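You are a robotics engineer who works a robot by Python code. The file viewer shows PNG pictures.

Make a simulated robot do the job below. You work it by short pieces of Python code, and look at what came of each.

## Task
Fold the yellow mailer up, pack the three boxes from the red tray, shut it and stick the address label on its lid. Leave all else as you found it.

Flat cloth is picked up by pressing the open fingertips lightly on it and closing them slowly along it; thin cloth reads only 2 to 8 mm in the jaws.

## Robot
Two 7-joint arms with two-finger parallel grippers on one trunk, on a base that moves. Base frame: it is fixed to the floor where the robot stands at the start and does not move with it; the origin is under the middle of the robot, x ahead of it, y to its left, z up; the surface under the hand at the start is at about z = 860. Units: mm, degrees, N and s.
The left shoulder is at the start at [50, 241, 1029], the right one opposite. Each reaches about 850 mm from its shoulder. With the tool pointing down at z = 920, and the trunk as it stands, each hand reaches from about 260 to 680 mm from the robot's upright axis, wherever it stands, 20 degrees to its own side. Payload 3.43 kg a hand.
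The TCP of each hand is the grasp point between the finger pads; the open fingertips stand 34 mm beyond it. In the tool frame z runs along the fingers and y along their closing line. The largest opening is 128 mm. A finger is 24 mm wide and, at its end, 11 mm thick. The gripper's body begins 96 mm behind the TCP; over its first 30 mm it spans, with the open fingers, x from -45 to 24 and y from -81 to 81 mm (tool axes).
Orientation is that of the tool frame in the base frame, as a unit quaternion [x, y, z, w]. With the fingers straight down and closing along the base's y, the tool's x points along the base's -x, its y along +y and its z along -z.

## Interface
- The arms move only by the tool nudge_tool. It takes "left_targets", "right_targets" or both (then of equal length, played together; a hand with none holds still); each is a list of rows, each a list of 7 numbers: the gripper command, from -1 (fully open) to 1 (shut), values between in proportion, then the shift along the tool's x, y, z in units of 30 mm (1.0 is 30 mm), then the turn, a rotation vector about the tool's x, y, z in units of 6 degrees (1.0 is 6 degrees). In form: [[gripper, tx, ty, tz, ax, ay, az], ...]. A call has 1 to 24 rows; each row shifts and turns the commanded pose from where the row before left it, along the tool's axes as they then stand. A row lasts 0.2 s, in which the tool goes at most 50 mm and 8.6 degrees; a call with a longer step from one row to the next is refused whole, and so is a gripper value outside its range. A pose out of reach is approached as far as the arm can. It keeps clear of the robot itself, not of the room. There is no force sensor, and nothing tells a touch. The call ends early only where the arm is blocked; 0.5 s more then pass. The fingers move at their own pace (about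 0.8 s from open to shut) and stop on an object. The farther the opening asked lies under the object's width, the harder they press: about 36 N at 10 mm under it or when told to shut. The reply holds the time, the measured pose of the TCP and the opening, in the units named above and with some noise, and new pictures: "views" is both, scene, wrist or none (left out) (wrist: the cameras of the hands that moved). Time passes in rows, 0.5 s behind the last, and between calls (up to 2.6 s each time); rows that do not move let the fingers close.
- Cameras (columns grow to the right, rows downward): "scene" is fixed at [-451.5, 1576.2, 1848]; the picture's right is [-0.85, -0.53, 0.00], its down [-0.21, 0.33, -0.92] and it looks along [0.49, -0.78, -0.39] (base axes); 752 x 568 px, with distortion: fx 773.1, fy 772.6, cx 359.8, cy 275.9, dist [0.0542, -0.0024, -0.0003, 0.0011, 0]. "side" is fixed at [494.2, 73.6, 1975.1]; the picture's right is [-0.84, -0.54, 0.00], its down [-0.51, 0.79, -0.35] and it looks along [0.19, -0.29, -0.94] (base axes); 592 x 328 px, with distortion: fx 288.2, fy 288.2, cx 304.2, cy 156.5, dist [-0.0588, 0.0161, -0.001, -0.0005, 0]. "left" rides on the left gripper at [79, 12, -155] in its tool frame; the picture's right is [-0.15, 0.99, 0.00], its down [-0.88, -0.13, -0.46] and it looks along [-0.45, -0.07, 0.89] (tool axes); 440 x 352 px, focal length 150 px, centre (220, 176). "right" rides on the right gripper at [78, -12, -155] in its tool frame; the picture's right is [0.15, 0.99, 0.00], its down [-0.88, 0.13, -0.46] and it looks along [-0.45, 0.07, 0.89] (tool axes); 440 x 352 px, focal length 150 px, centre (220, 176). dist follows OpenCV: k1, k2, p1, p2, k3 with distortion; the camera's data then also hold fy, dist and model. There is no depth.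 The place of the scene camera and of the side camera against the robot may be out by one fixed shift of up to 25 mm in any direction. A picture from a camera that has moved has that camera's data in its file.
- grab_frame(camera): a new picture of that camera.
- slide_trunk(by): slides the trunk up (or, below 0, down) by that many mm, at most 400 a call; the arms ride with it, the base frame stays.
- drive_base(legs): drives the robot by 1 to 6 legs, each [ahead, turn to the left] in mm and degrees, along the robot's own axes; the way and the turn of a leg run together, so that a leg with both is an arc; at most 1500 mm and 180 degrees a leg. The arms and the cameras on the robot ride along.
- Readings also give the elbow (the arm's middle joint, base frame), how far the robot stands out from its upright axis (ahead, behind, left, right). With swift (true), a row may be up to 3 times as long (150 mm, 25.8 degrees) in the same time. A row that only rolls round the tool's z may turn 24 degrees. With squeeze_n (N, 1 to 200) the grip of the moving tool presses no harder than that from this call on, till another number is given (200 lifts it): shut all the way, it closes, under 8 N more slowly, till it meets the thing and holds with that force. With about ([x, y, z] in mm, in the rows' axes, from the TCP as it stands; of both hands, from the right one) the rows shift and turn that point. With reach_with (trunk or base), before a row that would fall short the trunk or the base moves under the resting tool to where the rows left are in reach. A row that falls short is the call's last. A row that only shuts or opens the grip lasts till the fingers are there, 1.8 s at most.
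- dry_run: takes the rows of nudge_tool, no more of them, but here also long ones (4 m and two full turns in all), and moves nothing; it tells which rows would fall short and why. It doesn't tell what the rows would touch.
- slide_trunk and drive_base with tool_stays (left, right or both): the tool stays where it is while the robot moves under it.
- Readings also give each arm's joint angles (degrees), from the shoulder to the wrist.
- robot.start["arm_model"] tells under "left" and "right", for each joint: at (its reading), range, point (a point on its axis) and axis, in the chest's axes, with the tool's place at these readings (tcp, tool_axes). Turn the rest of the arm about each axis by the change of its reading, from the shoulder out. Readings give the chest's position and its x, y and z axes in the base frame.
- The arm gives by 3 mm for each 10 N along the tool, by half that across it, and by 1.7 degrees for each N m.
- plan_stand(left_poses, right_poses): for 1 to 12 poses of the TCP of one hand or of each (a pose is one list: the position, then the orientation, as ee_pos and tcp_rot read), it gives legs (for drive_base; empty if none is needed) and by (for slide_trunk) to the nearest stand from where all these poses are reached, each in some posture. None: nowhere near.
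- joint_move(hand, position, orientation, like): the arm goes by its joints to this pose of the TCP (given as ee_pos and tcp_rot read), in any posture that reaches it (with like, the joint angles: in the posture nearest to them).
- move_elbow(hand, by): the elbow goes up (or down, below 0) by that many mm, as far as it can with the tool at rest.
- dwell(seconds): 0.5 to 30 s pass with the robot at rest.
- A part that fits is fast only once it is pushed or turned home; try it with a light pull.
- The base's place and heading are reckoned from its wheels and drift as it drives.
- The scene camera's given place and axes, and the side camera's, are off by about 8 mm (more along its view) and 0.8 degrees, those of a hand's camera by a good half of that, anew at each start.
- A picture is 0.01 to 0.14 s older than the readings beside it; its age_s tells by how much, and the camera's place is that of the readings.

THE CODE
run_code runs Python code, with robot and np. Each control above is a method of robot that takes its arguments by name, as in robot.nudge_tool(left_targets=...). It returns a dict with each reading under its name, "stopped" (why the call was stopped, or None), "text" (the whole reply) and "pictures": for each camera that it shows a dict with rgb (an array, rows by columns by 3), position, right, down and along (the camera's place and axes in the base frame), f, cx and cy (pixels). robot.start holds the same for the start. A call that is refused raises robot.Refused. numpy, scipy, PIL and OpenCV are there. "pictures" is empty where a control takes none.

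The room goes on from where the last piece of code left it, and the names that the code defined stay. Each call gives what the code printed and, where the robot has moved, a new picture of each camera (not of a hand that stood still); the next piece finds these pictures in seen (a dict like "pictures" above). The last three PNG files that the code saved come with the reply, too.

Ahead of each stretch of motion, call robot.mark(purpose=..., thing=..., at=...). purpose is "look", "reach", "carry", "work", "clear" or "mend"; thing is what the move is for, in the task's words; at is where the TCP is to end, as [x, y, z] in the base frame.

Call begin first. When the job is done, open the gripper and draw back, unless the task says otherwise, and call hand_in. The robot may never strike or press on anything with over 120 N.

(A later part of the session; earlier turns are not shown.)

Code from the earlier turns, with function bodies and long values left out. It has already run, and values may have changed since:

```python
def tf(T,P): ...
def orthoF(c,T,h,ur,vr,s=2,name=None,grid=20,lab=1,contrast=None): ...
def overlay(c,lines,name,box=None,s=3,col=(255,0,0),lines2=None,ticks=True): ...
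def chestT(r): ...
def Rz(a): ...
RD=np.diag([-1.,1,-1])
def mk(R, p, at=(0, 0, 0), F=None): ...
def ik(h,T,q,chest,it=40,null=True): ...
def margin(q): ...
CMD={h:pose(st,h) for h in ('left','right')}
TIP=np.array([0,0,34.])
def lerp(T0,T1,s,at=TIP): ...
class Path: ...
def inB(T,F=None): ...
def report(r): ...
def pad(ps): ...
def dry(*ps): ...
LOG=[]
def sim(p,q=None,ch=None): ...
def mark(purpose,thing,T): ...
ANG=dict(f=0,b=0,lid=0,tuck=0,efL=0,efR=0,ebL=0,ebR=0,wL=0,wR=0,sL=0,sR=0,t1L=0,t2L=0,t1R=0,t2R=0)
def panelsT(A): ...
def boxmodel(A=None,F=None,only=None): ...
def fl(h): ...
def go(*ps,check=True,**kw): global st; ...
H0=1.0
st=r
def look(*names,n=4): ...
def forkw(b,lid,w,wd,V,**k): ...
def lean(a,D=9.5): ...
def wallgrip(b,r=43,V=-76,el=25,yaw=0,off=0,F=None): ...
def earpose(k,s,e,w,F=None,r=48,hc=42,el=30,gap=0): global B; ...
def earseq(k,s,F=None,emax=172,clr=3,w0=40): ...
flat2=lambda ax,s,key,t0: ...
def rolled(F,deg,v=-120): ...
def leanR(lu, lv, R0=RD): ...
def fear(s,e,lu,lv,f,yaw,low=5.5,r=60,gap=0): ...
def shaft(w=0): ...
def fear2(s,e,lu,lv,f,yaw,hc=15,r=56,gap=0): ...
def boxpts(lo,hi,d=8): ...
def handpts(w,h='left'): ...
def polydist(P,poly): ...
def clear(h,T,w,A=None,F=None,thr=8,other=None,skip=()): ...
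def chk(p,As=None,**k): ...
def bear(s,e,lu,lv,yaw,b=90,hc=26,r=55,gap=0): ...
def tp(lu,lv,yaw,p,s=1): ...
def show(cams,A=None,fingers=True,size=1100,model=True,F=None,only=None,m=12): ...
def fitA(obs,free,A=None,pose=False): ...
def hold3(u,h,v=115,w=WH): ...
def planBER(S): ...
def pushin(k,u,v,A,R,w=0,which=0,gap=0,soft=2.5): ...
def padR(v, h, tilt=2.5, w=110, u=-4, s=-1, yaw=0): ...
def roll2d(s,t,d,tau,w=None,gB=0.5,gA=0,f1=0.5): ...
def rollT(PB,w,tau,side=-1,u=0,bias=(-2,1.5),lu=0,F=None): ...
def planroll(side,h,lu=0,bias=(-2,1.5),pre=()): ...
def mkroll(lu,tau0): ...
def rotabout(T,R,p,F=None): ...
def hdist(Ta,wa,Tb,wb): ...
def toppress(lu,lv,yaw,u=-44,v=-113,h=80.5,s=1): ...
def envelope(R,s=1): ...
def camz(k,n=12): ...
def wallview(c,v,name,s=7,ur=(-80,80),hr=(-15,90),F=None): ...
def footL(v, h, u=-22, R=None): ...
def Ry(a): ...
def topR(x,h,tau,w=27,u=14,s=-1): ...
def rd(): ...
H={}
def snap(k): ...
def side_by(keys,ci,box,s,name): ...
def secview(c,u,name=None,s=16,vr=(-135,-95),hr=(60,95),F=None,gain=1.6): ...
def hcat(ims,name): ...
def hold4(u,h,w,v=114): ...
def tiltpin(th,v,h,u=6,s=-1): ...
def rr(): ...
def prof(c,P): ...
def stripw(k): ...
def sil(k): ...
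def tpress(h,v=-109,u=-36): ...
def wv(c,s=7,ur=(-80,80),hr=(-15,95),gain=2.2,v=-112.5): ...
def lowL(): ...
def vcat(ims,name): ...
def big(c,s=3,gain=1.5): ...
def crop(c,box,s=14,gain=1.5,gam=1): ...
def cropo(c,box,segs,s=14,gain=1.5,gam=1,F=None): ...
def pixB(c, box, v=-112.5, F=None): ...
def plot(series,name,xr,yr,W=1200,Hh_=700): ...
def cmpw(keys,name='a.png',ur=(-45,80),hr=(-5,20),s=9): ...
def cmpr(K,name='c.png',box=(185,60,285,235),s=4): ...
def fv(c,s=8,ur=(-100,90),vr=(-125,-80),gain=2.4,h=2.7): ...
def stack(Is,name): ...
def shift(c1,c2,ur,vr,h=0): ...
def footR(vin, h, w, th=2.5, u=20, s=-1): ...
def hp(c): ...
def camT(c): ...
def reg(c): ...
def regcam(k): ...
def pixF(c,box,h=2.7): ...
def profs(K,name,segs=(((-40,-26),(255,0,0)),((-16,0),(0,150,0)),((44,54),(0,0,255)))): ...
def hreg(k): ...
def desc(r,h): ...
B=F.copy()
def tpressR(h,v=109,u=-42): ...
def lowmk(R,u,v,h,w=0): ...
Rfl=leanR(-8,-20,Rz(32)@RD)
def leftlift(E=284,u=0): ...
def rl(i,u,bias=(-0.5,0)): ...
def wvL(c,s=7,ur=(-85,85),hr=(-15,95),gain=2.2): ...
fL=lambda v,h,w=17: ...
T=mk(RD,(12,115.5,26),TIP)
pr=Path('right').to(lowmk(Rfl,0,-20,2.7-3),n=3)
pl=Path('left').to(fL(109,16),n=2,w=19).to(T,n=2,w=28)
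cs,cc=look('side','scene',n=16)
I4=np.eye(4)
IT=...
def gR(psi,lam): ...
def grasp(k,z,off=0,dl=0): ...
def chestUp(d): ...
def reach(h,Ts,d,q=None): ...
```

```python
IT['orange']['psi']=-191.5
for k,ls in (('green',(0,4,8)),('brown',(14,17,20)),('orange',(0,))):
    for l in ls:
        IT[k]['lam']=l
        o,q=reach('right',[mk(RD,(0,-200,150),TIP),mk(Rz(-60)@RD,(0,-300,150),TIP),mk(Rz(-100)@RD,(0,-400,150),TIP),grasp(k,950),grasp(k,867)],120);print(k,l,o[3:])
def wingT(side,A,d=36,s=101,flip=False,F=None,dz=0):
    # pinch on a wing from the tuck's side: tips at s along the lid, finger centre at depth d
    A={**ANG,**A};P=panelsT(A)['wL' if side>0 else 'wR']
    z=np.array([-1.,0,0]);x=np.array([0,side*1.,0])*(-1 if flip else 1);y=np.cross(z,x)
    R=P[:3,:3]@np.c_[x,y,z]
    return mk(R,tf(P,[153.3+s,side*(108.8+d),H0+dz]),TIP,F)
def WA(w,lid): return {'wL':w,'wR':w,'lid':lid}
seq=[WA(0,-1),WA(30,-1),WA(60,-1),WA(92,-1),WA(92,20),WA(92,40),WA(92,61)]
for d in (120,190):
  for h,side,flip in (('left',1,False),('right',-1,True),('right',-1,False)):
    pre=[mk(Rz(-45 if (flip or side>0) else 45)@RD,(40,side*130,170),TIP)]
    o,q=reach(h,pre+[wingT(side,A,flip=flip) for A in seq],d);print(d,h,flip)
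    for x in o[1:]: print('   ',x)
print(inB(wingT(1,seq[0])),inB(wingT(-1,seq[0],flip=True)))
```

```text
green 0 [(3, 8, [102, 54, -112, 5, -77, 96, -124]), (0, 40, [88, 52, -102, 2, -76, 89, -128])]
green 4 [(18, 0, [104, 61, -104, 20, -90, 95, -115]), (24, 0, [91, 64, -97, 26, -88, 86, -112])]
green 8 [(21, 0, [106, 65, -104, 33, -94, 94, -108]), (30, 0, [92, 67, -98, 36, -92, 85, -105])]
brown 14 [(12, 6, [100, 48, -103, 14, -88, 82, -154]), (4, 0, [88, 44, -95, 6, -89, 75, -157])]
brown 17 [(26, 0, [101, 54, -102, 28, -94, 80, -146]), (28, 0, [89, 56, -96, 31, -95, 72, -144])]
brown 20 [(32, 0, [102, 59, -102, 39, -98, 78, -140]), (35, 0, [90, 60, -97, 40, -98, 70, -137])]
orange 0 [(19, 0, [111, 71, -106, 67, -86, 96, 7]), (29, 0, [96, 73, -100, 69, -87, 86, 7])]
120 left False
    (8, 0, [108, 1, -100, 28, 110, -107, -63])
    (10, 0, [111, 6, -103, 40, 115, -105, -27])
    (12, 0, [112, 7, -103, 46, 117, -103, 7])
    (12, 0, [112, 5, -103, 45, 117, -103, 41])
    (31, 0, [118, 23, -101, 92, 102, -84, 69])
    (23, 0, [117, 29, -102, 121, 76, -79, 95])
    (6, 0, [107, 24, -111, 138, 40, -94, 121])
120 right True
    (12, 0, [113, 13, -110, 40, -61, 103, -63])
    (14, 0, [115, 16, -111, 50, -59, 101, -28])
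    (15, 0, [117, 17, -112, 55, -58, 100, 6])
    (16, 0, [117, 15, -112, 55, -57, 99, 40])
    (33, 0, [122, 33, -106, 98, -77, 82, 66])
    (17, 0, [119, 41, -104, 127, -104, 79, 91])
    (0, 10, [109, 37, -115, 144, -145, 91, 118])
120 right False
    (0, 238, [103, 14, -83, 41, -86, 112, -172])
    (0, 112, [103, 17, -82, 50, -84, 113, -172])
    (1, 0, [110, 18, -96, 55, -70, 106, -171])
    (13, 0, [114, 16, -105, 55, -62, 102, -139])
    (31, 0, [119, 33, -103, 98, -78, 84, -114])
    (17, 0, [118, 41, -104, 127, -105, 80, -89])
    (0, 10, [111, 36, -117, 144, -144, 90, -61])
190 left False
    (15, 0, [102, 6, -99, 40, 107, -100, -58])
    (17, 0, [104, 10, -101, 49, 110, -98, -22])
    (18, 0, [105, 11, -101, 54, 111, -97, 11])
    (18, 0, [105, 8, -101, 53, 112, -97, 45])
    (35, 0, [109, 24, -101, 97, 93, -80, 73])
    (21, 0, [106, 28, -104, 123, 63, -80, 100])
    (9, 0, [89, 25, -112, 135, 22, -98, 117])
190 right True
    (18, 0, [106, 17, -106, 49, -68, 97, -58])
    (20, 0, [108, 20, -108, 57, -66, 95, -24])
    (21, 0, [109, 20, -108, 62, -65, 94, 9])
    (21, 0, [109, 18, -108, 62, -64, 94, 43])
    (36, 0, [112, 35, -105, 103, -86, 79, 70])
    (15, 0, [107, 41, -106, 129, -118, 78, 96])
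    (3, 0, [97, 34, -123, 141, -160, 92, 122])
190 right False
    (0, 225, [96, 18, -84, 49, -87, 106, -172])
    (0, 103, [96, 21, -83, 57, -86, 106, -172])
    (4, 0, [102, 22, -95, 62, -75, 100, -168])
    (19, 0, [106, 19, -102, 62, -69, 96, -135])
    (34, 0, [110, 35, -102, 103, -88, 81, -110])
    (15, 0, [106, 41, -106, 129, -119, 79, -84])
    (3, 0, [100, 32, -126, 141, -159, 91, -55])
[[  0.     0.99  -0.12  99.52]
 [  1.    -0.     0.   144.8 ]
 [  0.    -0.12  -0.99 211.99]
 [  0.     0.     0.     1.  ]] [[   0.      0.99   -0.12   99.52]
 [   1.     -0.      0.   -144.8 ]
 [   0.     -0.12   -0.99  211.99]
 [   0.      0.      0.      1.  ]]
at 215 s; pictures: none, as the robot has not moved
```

```python
T=CMD['right'].copy();T[2,3]+=190
mark('clear','yellow mailer',T)
r=robot.slide_trunk(by=190);st=r;LOG.append(r)
for h in CMD: CMD[h]=CMD[h].copy();CMD[h][2,3]+=190
print(r['stopped'],r['text'][:200]);report(r)
IT['green']['lam']=7;IT['brown']['lam']=20
Tg=grasp('green',945)
pr=Path('right').via([mk(Rz(-10)@RD,(-25,-200,200),TIP),mk(gR(-70,3),(-55,-560,160),TIP),Tg],w=84,v=45,a=8)
TLw=wingT(1,WA(0,-1),d=100)
pl=Path('left').via([mk(Rz(-35)@RD,(35,190,205),TIP),TLw],w=44,v=30,a=6)
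print(len(pr.P),len(pl.P));pad([pl,pr])
for i in range(len(pl.P)):
    (Tl,wl),(Tr,wr)=pl.P[i],pr.P[i]
    print(i,np.round(tf(inB(Tl),TIP)),round(wl),clear('left',Tl,wl,other=(Tr,wr),thr=20),'|',np.round(tf(inB(Tr),TIP)),round(wr),clear('right',Tr,wr,other=(Tl,wl),thr=20))
sim(pl);sim(pr);dry(pl,pr)
```

```text
None clock: 218.3
left_ee_pos: [530.3, 84.8, 1109.1]
left_tcp_rot: [0.008, 1.0, 0.001, -0.002]
left_gripper_width: 28.1
left_joint angles: [110.8, 19.9, -97.9, 78.9, 109.4, -93.5, 57.3]
left_elbow: [356.7,
t 218.3 stopped None chest [28.4, 0.3, 1217.6] [33.8, 1.8, 0.1]
left tipB [ 14.  116.6 215.4] err(B) [ 2.2  1.  -0.6] rot [-0.1  0.2  0. ] w 28.1 q [111, 20, -98, 79, 109, -94, 57]
right tipB [ -0.5 -17.8 192.3] err(B) [-0.5  2.3 -3.2] rot [ 0.1  0.2 -0.2] w 0.0 q [98, 35, -84, 101, -81, 78, -145]
18 16
0 [ 16. 128. 214.] 29 [] | [ -4. -50. 196.] 5 []
1 [ 19. 140. 212.] 30 [] | [ -8. -81. 197.] 9 []
2 [ 23. 151. 211.] 31 [] | [ -13. -112.  198.] 14 []
3 [ 27. 162. 209.] 32 [] | [ -17. -145.  198.] 19 []
4 [ 32. 171. 207.] 33 [] | [ -21. -181.  197.] 23 []
5 [ 36. 179. 205.] 34 [] | [ -25. -220.  195.] 28 []
6 [ 41. 185. 202.] 35 [] | [ -30. -262.  192.] 33 []
7 [ 47. 190. 200.] 36 [] | [ -34. -306.  188.] 37 []
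8 [ 53. 193. 197.] 37 [] | [ -38. -351.  183.] 42 []
9 [ 59. 196. 195.] 38 [] | [ -41. -395.  178.] 47 []
10 [ 65. 199. 192.] 39 [] | [ -45. -439.  173.] 51 []
11 [ 71. 201. 189.] 40 ['tip-wL 20'] | [ -48. -484.  166.] 56 []
12 [ 77. 203. 186.] 41 ['tip-wL 20'] | [ -51. -526.  157.] 61 []
13 [ 83. 205. 184.] 42 [] | [ -52. -566.  147.] 65 []
14 [ 89. 207. 181.] 43 [] | [ -53. -603.  134.] 70 []
15 [ 96. 209. 178.] 44 [] | [ -53. -636.  119.] 75 []
16 [ 96. 209. 178.] 44 [] | [ -52. -667.  102.] 79 []
17 [ 96. 209. 178.] 44 [] | [ -51. -698.   85.] 84 []
[(22, 0), (22, 0), (21, 0), (21, 0), (21, 0), (21, 0), (21, 0), (21, 0), (20, 0), (20, 0), (19, 0), (19, 0), (18, 0), (17, 0), (16, 0), (15, 0), (16, 0), (16, 0)] [ 103.   15. -101.   46.  107.  -99.  -61.]
[(33, 0), (30, 0), (27, 0), (24, 0), (22, 0), (20, 0), (19, 0), (17, 0), (17, 0), (16, 0), (16, 0), (16, 0), (17, 0), (19, 0), (21, 0), (24, 0), (27, 0), (30, 0)] [  95.   66. -103.   34.  -89.   85. -107.]
18 rows: every row is in reach
at 218 s; pictures: scene, right, left, side
```

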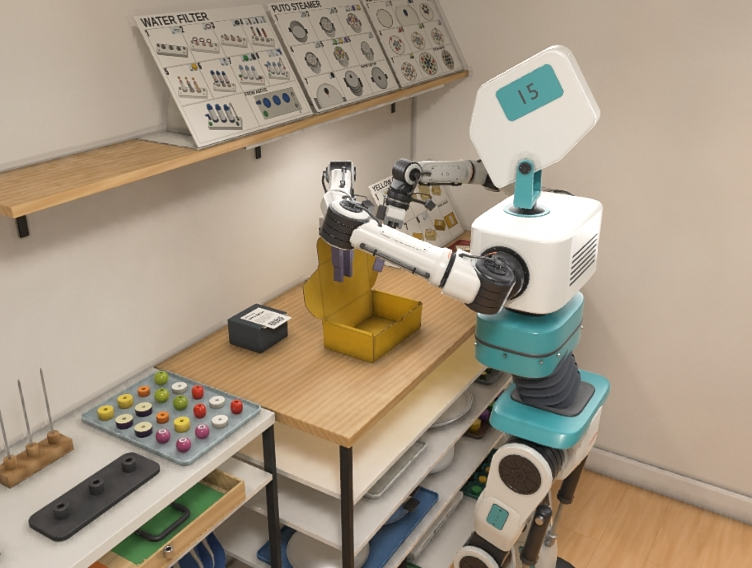

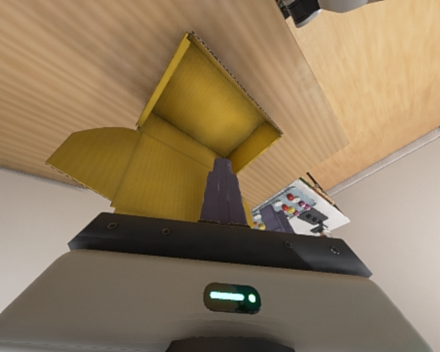

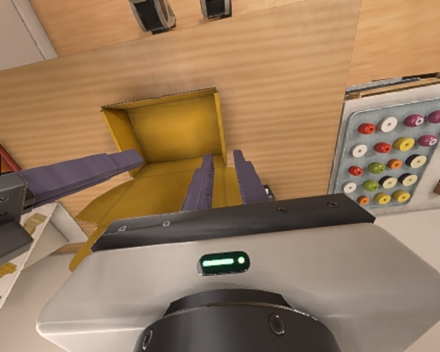

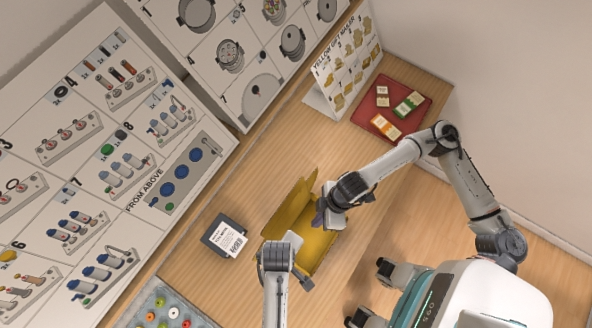

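```python
mark('reach','green box in the red tray',Tg)
r=go(pl,pr)
cams=look('left','right','side',n=8)
orthoF(cams[1],I4,877,(340,660),(-840,-490),3,'a.png',grid=20)
overlay(cams[1],[],'b.png',None,2.5,lines2=fl('right'))
overlay(cams[0],boxmodel(),'c.png',None,2.5,lines2=fl('left'))
```

```text
18 rows: every row is in reach
t 223.1 stopped None chest [28.1, -0.0, 1219.2] [33.8, 1.8, 0.1]
left tipB [ 96.  208.7 176.9] err(B) [ 0.6  0.  -1.4] rot [ 0.2 -0.2 -0.1] w 43.4 q [100, 16, -93, 45, 101, -102, -61]
right tipB [ -54.2 -698.8   86. ] err(B) [-2.7 -0.3  0.7] rot [-0. -0. -0.] w 84.2 q [92, 67, -97, 34, -92, 86, -107]
at 223 s; pictures: scene, right, left, side, a.png, b.png, c.png
```

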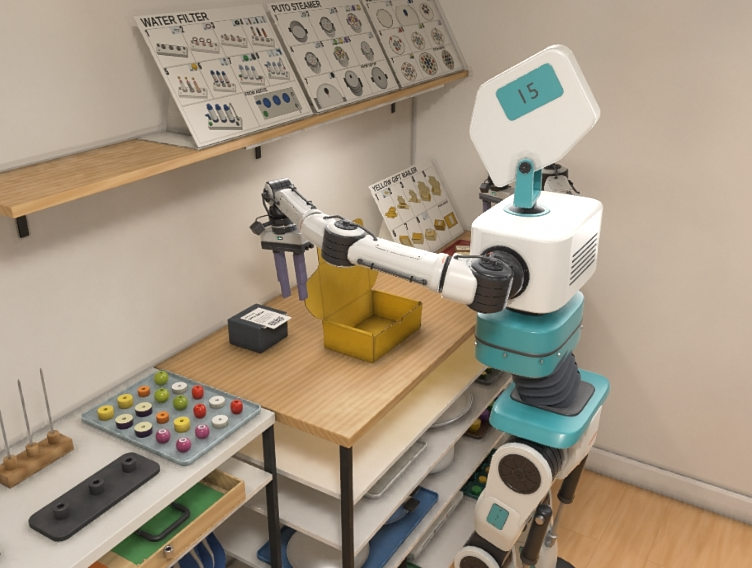

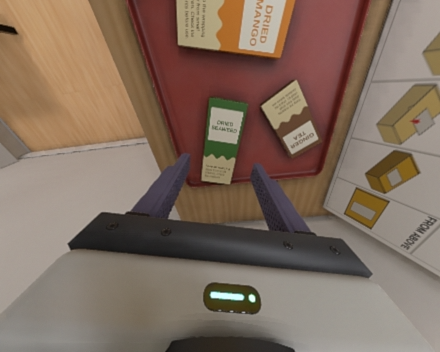

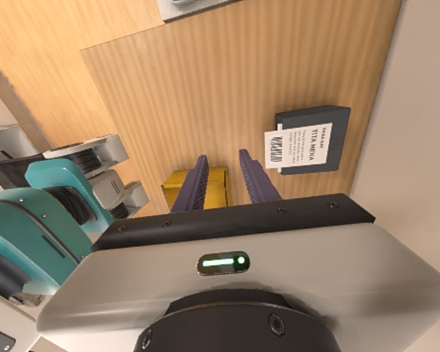

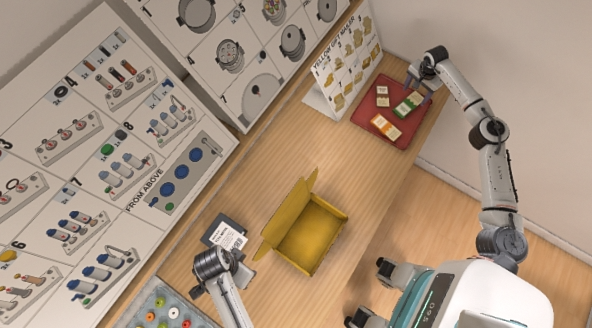

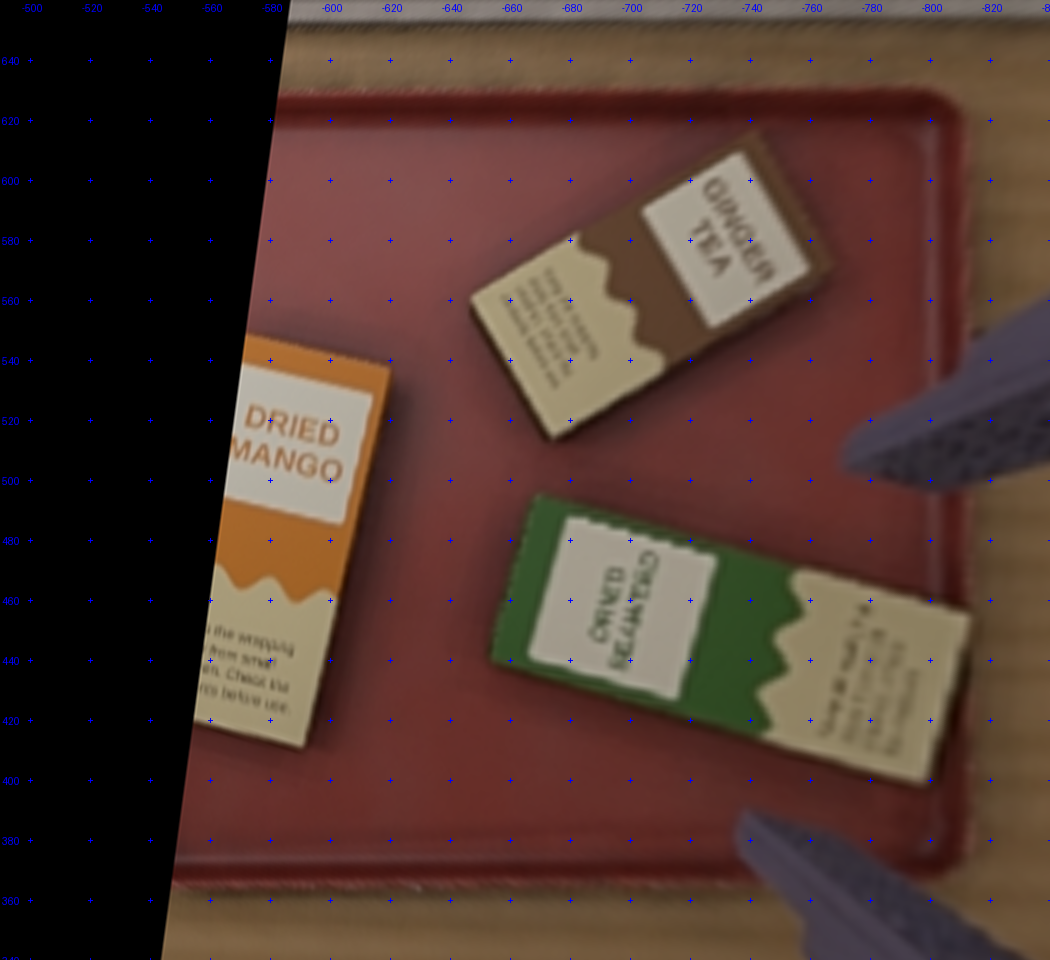

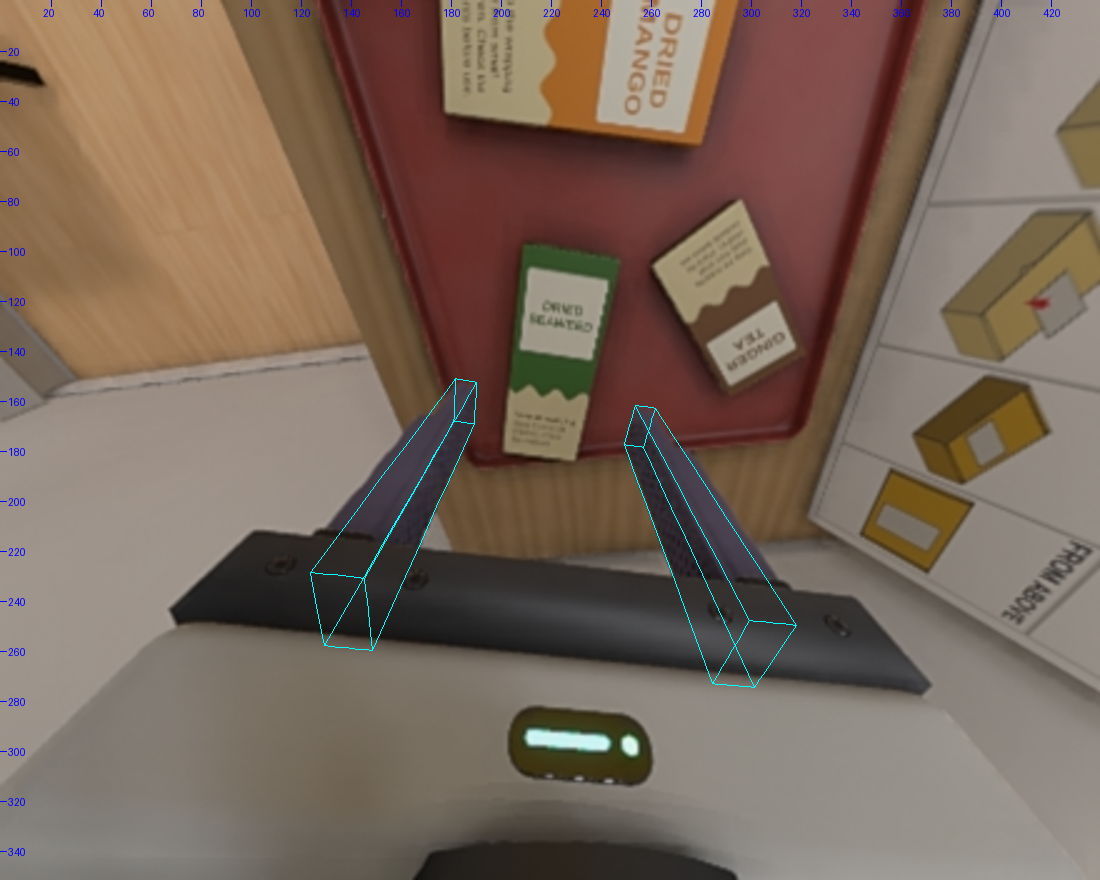

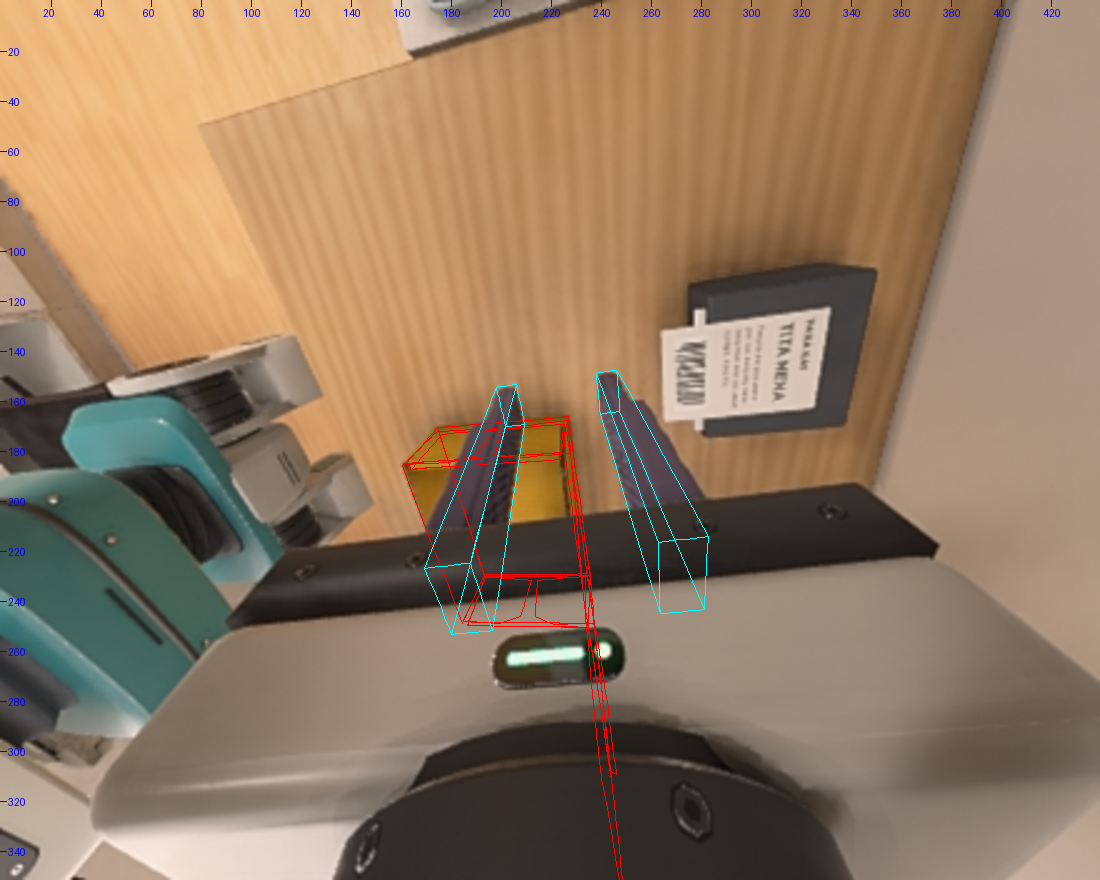

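```python
H['g_hover']=(cams,dict(st))
IT['green'].update(c=np.array([448.5,-732.]),psi=-105.7)
Tg=grasp('green',867.5)
mark('reach','green box in the red tray',Tg)
pr=Path('right').to(grasp('green',885),w=80,n=2).to(Tg,n=2,w=74).wait(2,w=45)
r=go(pr,squeeze_n=20)
cams=look('right',n=8);H['g_grip']=(cams,dict(st))
orthoF(cams[0],I4,877,(380,620),(-830,-600),4,'a.png',grid=20)
overlay(cams[0],[],'b.png',(120,0,340,240),4,lines2=fl('right'))
```

```text
6 rows: every row is in reach
t 225.7 stopped None chest [28.1, -0.0, 1219.2] [33.8, 1.8, 0.1]
left tipB [ 96.  208.6 177. ] err(B) [ 0.6 -0.1 -1.3] rot [ 0.2 -0.2  0.1] w 43.4 q [100, 16, -93, 45, 101, -102, -61]
right tipB [ -56.3 -699.7    5.9] err(B) [-1.3  2.  -1.9] rot [ 0.1 -0.4 -0.2] w 56.9 q [80, 64, -96, 30, -86, 76, -108]
at 226 s; pictures: scene, right, side, a.png, b.png
```

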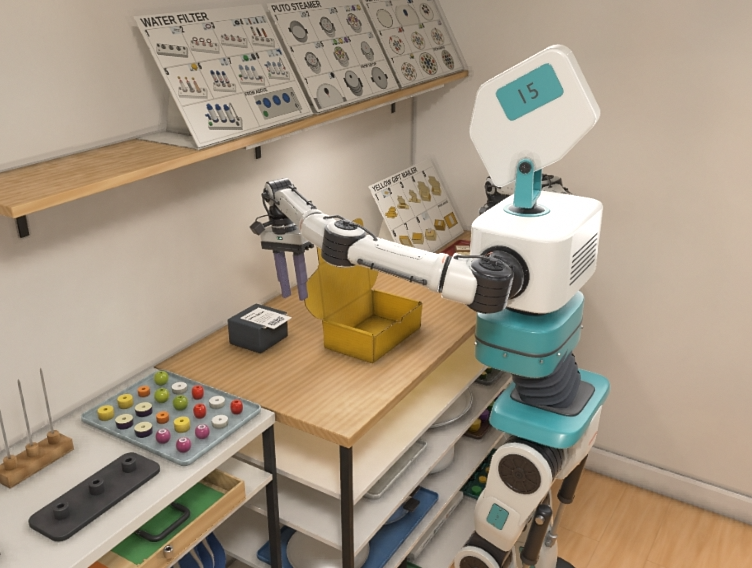

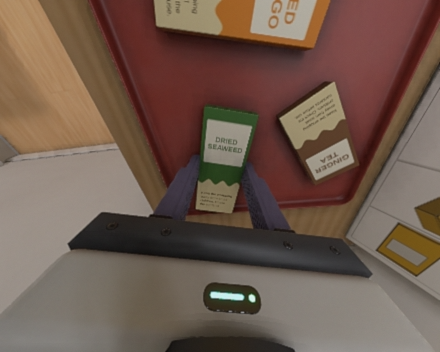

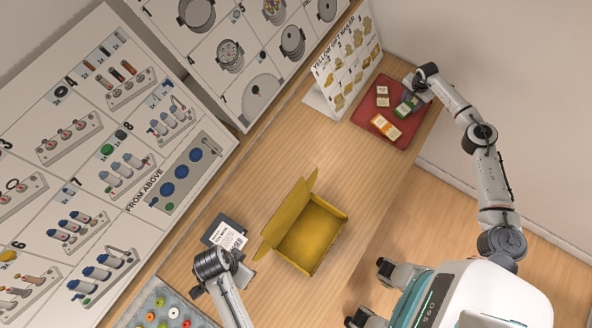

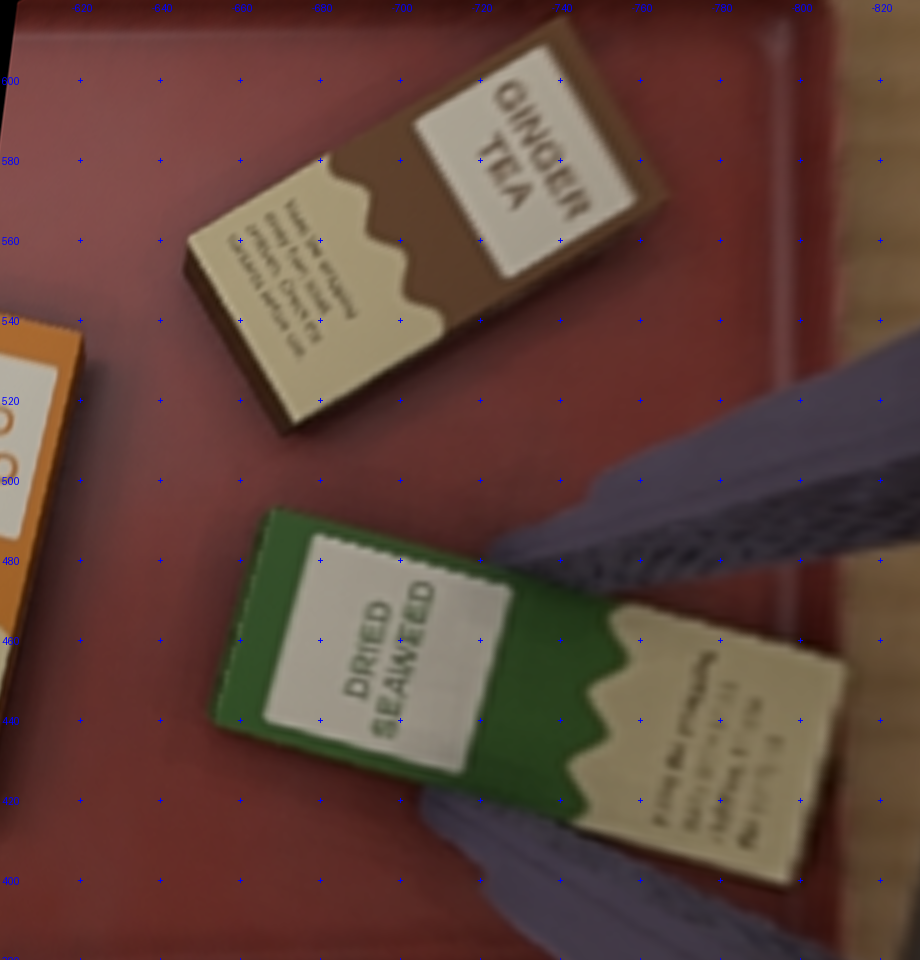

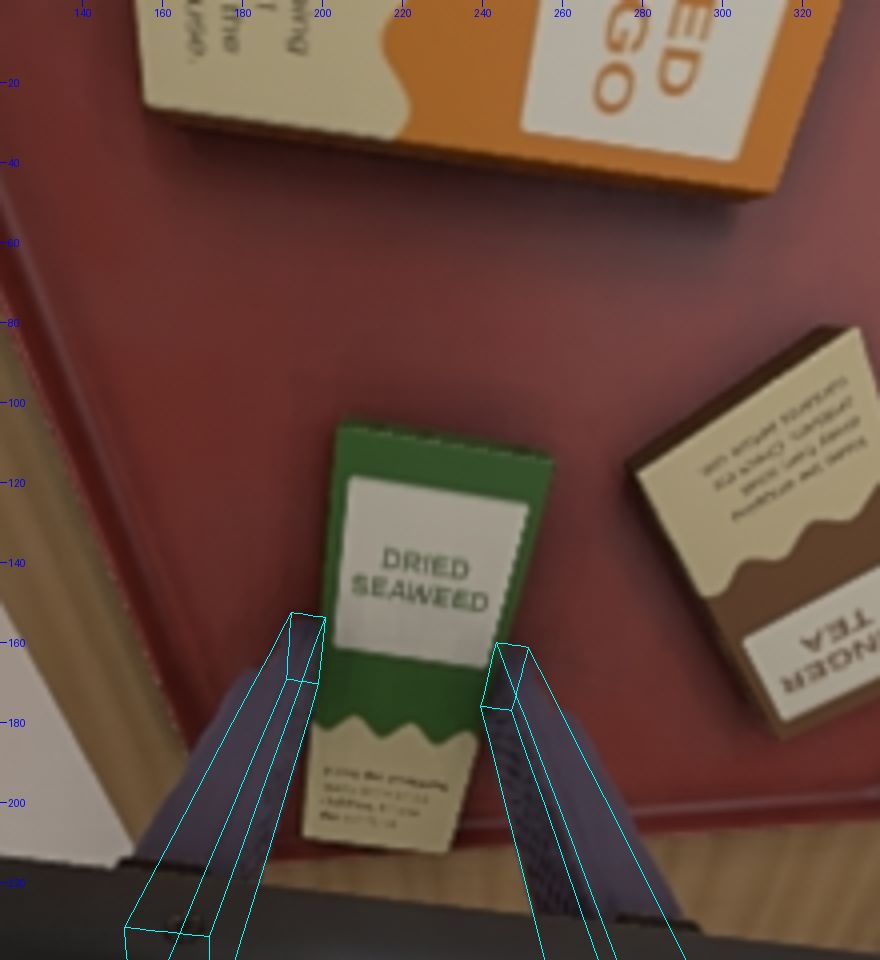

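```python
def place(lam,h,u=-4,v=0): return mk(gR(-90,lam),(u,v,h),TIP)
Tp=place(3.5,4.8)
T0=CMD['right'].copy();T1=T0.copy();T1[2,3]+=70
pr=Path('right').to(lerp(T0,T1,0.2),n=1).via([T1,mk(gR(-98,5),(-35,-420,150),TIP),mk(gR(-91,3.5),(-10,-40,140),TIP),place(3.5,90),place(3.5,16)],v=42).to(Tp,n=2)
chk(pr,thr=14);sim(pr)
```

```text
0 [-55, -701, 22] 45 []
1 [-54, -694, 62] 45 []
2 [-52, -659, 84] 45 []
3 [-49, -619, 98] 45 []
4 [-46, -579, 109] 45 []
5 [-43, -538, 119] 45 []
6 [-40, -497, 128] 45 []
7 [-38, -456, 134] 45 []
8 [-35, -414, 139] 45 []
9 [-32, -372, 143] 45 []
10 [-29, -330, 145] 45 []
11 [-26, -289, 146] 45 []
12 [-24, -247, 145] 45 []
13 [-21, -205, 144] 45 []
14 [-18, -163, 142] 45 []
15 [-15, -121, 140] 45 []
16 [-12, -80, 135] 45 []
17 [-9, -39, 126] 45 []
18 [-5, -9, 98] 45 []
19 [-4, 0, 58] 45 []
20 [-4, 0, 16] 45 []
21 [-4, 0, 10] 45 ['tip-floor 9', 'tip-table 10']
22 [-4, 0, 5] 45 ['tip-floor 3', 'tip-table 4']
[(28, 0), (32, 0), (28, 0), (25, 0), (22, 0), (20, 0), (18, 0), (17, 0), (17, 0), (17, 0), (17, 0), (18, 0), (20, 0), (21, 0), (22, 0), (24, 0), (25, 0), (27, 0), (29, 0), (33, 0), (34, 0), (34, 0), (33, 0)] [  89.   10. -105.   79.  -89.   78.  -20.]
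at 226 s; pictures: none, as the robot has not moved
```

```python
mark('carry','green box into the yellow mailer',Tp)
r=go(pr)
cams=look('right','side','scene',n=8);H['g_put']=(cams,dict(st))
overlay(cams[0],boxmodel(),'a.png',(60,0,400,260),3,lines2=fl('right'))
orthoF(cams[0],B,15,(-90,90),(-130,130),4,'b.png',grid=20)
```

```text
23 rows: every row is in reach
t 230.6 stopped None chest [26.8, 0.4, 1220.6] [33.8, 1.7, 0.1]
left tipB [ 95.2 207.5 178.5] err(B) [-0.4 -1.3  0.3] rot [-0.2  0.   0. ] w 43.4 q [101, 16, -96, 46, 103, -101, -60]
right tipB [-5.2  0.8  5.2] err(B) [-1.3  1.   0.4] rot [-0.  -0.4  0.3] w 56.9 q [86, 11, -100, 79, -94, 82, -20]
at 231 s; pictures: scene, right, side, a.png, b.png
```

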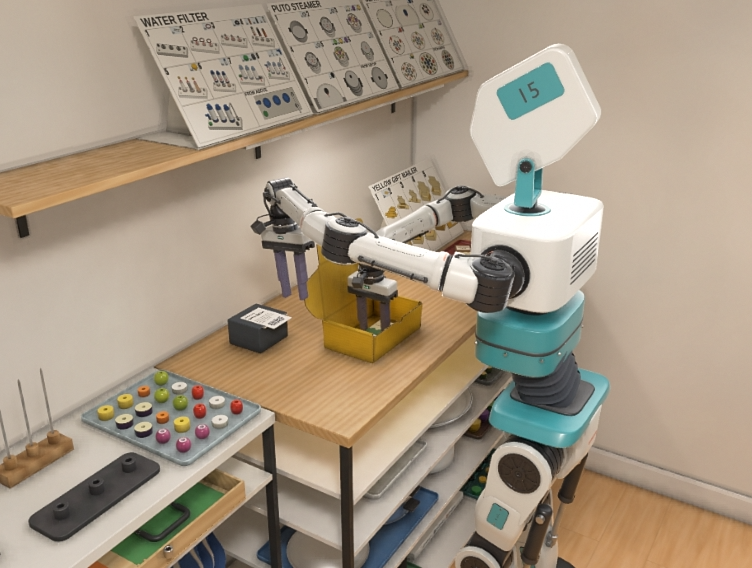

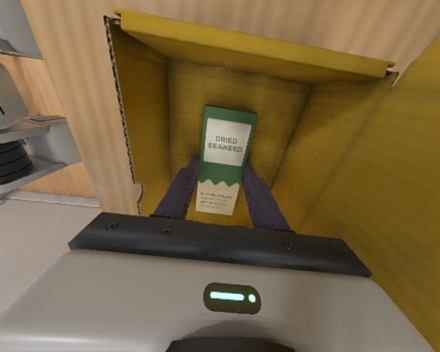

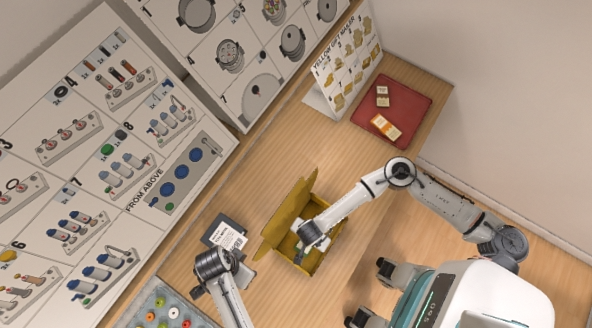

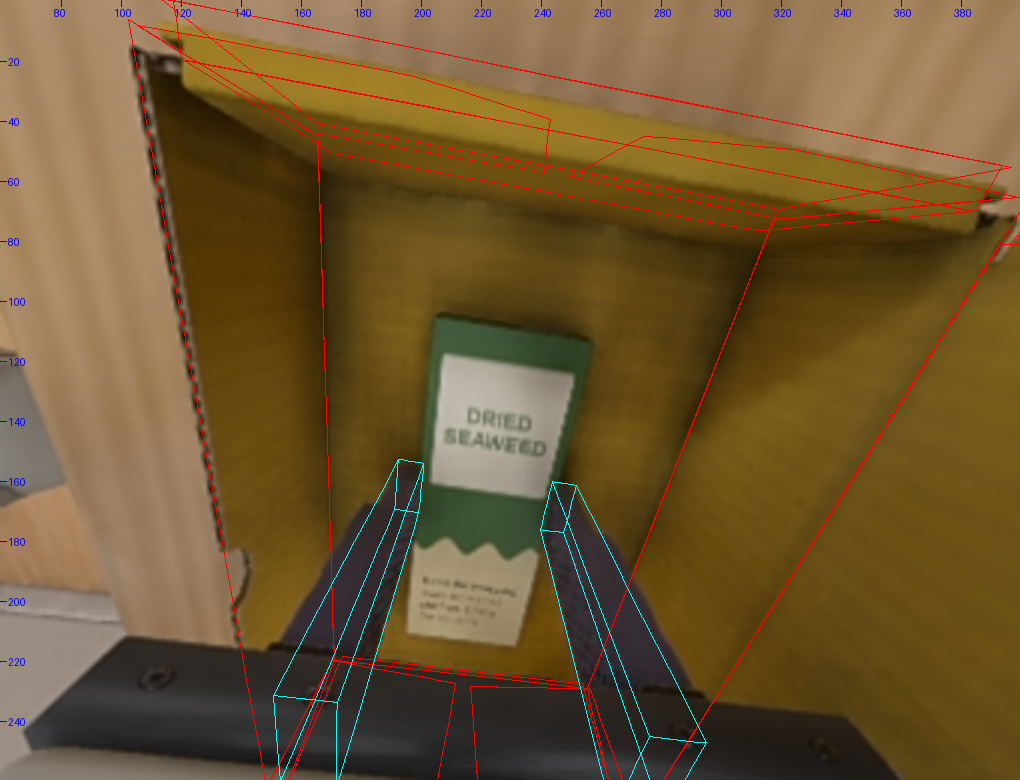

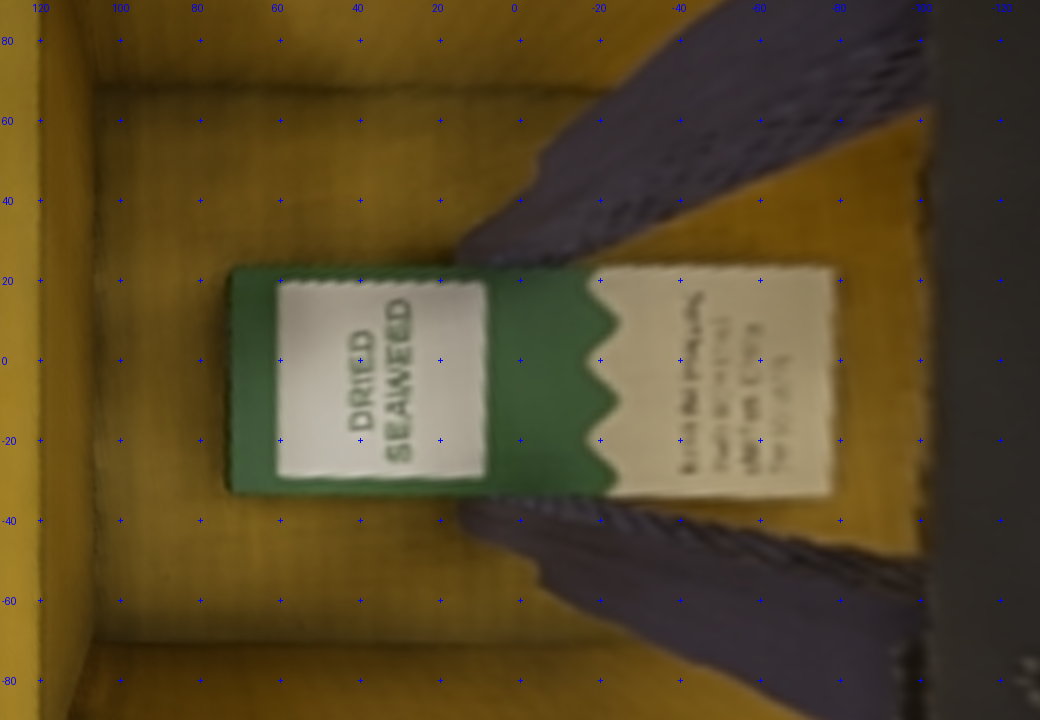

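```python
IT['orange'].update(c=np.array([481.5,-577.]),psi=-192.5,lam=0)
To=grasp('orange',935)
pr=Path('right').wait(1,w=70).to(place(3,35),w=74,n=1).via([place(2,122),mk(Rz(-122)@RD,(-22,-250,135),TIP),mk(Rz(-172)@RD,(-25,-490,115),TIP),To],w=78,v=44,a=8)
chk(pr,thr=14);sim(pr)
mark('reach','orange box in the red tray',To)
r=go(pr)
cams=look('right','side','scene',n=8);H['o_hover']=(cams,dict(st))
orthoF(cams[0],I4,877,(380,640),(-700,-480),4,'a.png',grid=20)
overlay(cams[0],[],'b.png',None,2.5,lines2=fl('right'))
```

```text
0 [-4, 0, 5] 70 ['tip-floor 3', 'tip-table 4']
1 [-4, 0, 35] 74 []
2 [-4, -1, 78] 74 []
3 [-6, -25, 111] 74 []
4 [-9, -66, 122] 75 []
5 [-12, -108, 128] 75 []
6 [-15, -150, 130] 75 []
7 [-17, -193, 131] 76 []
8 [-20, -236, 131] 76 []
9 [-21, -278, 130] 76 []
10 [-23, -320, 128] 76 []
11 [-23, -360, 126] 76 []
12 [-24, -397, 123] 77 []
13 [-24, -433, 118] 77 []
14 [-25, -467, 113] 77 []
15 [-25, -498, 104] 78 []
16 [-25, -524, 91] 78 []
17 [-24, -546, 75] 78 []
[(33, 0), (31, 0), (28, 0), (26, 0), (26, 0), (26, 0), (26, 0), (26, 0), (25, 0), (25, 0), (25, 0), (24, 0), (24, 0), (24, 0), (25, 0), (26, 0), (27, 0), (30, 0)] [  96.   73. -101.   69.  -86.   85.    8.]
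18 rows: every row is in reach
t 235.1 stopped None chest [29.2, 0.6, 1221.5] [33.8, 1.8, 0.1]
left tipB [ 95.7 208.5 178.2] err(B) [ 0.2 -0.4 -0.1] rot [ 0.1  0.1 -0. ] w 43.4 q [101, 16, -96, 46, 103, -101, -60]
right tipB [ -26.2 -544.3   75.4] err(B) [-1.7  1.7  0.1] rot [-0.  -0.2  0. ] w 77.1 q [90, 74, -94, 70, -89, 87, 8]
at 235 s; pictures: scene, right, side, a.png, b.png
```

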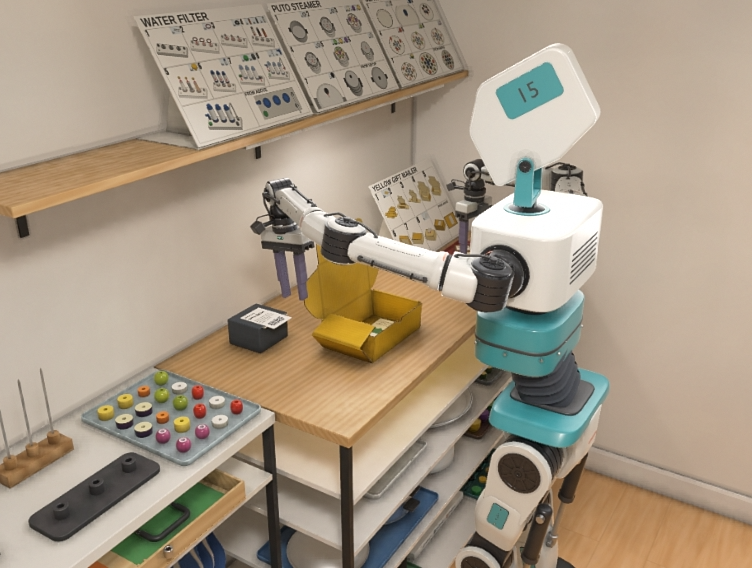

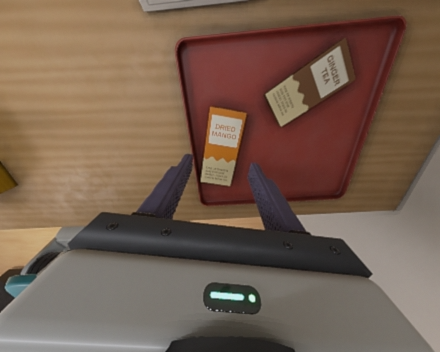

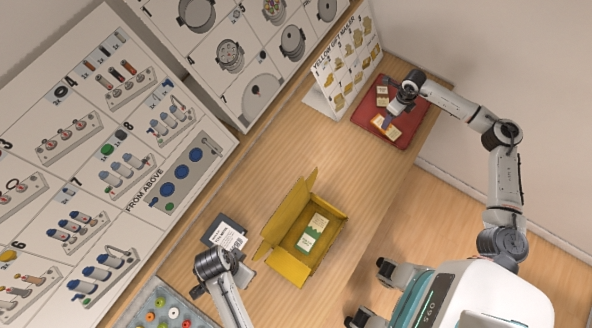

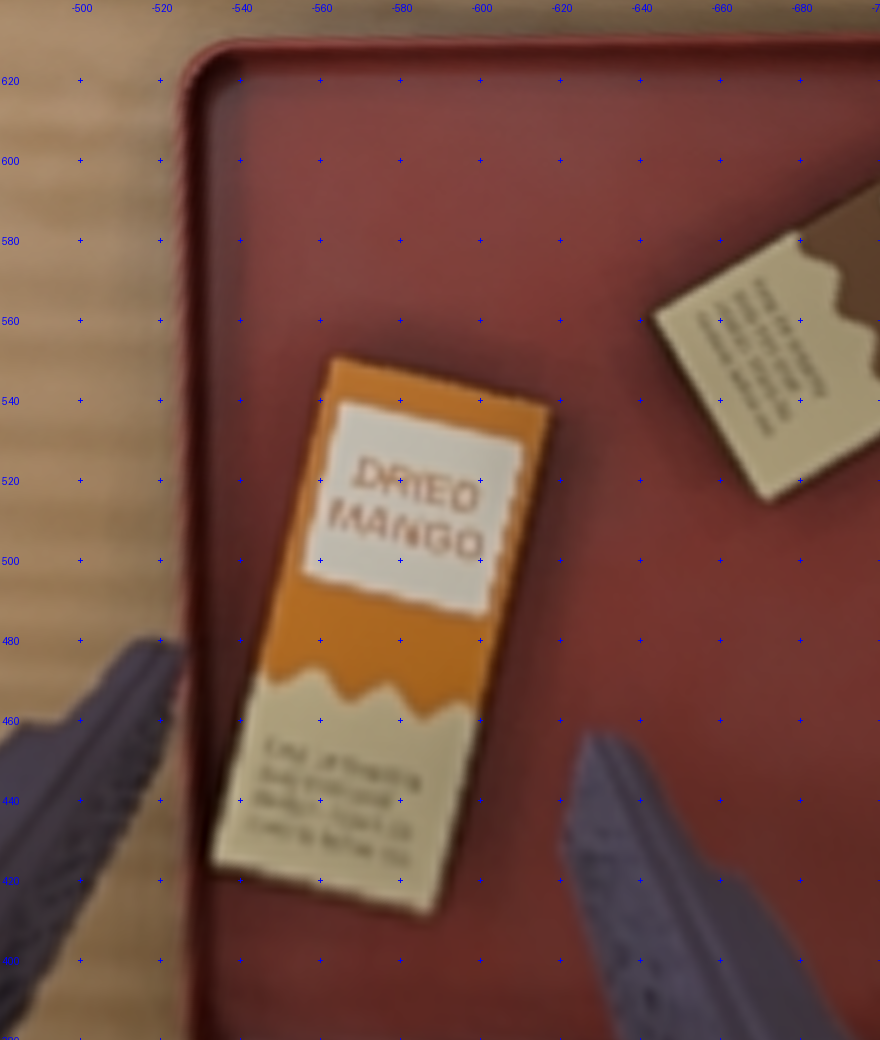

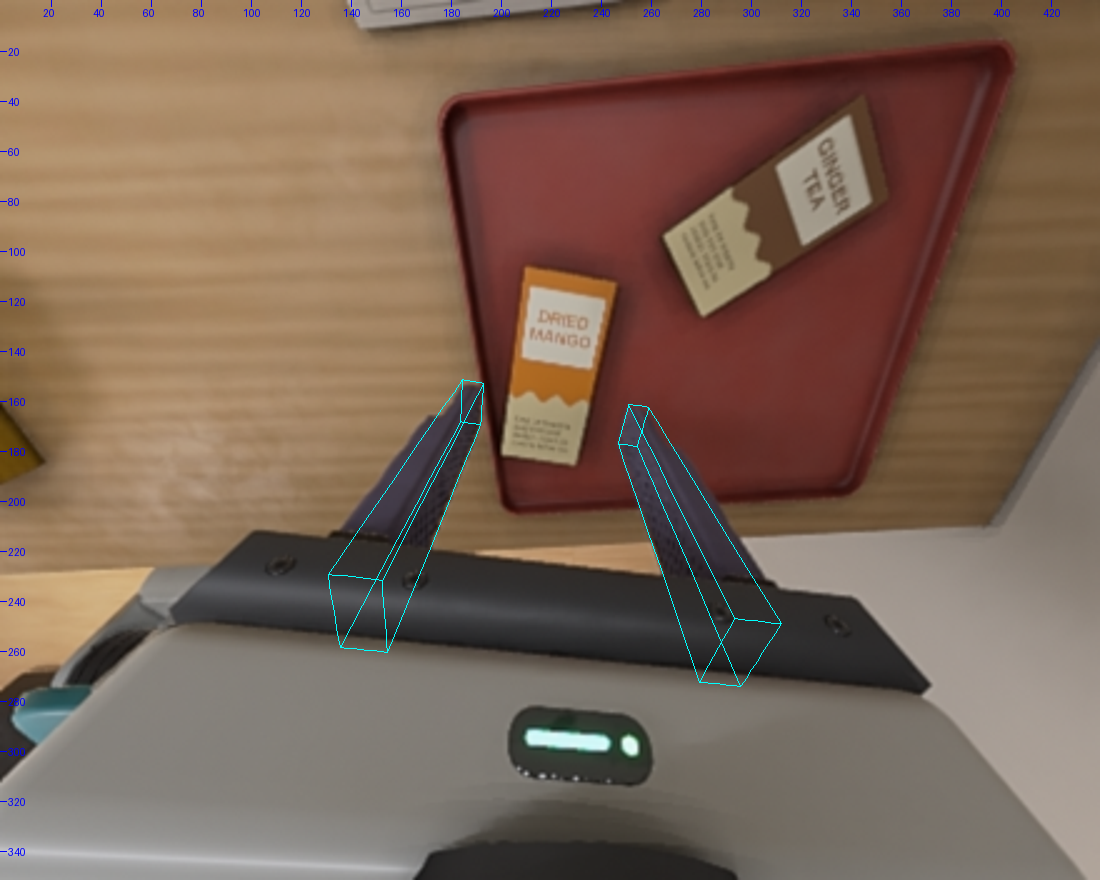

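```python
cams=look('left','right','side','scene',n=12)
show([cams[0],cams[2],cams[3]],fingers=False,m=25,only=['floor','sL','t2L','f','b'])
```

```text
at 235 s; pictures: a.png, b.png, c.png
```

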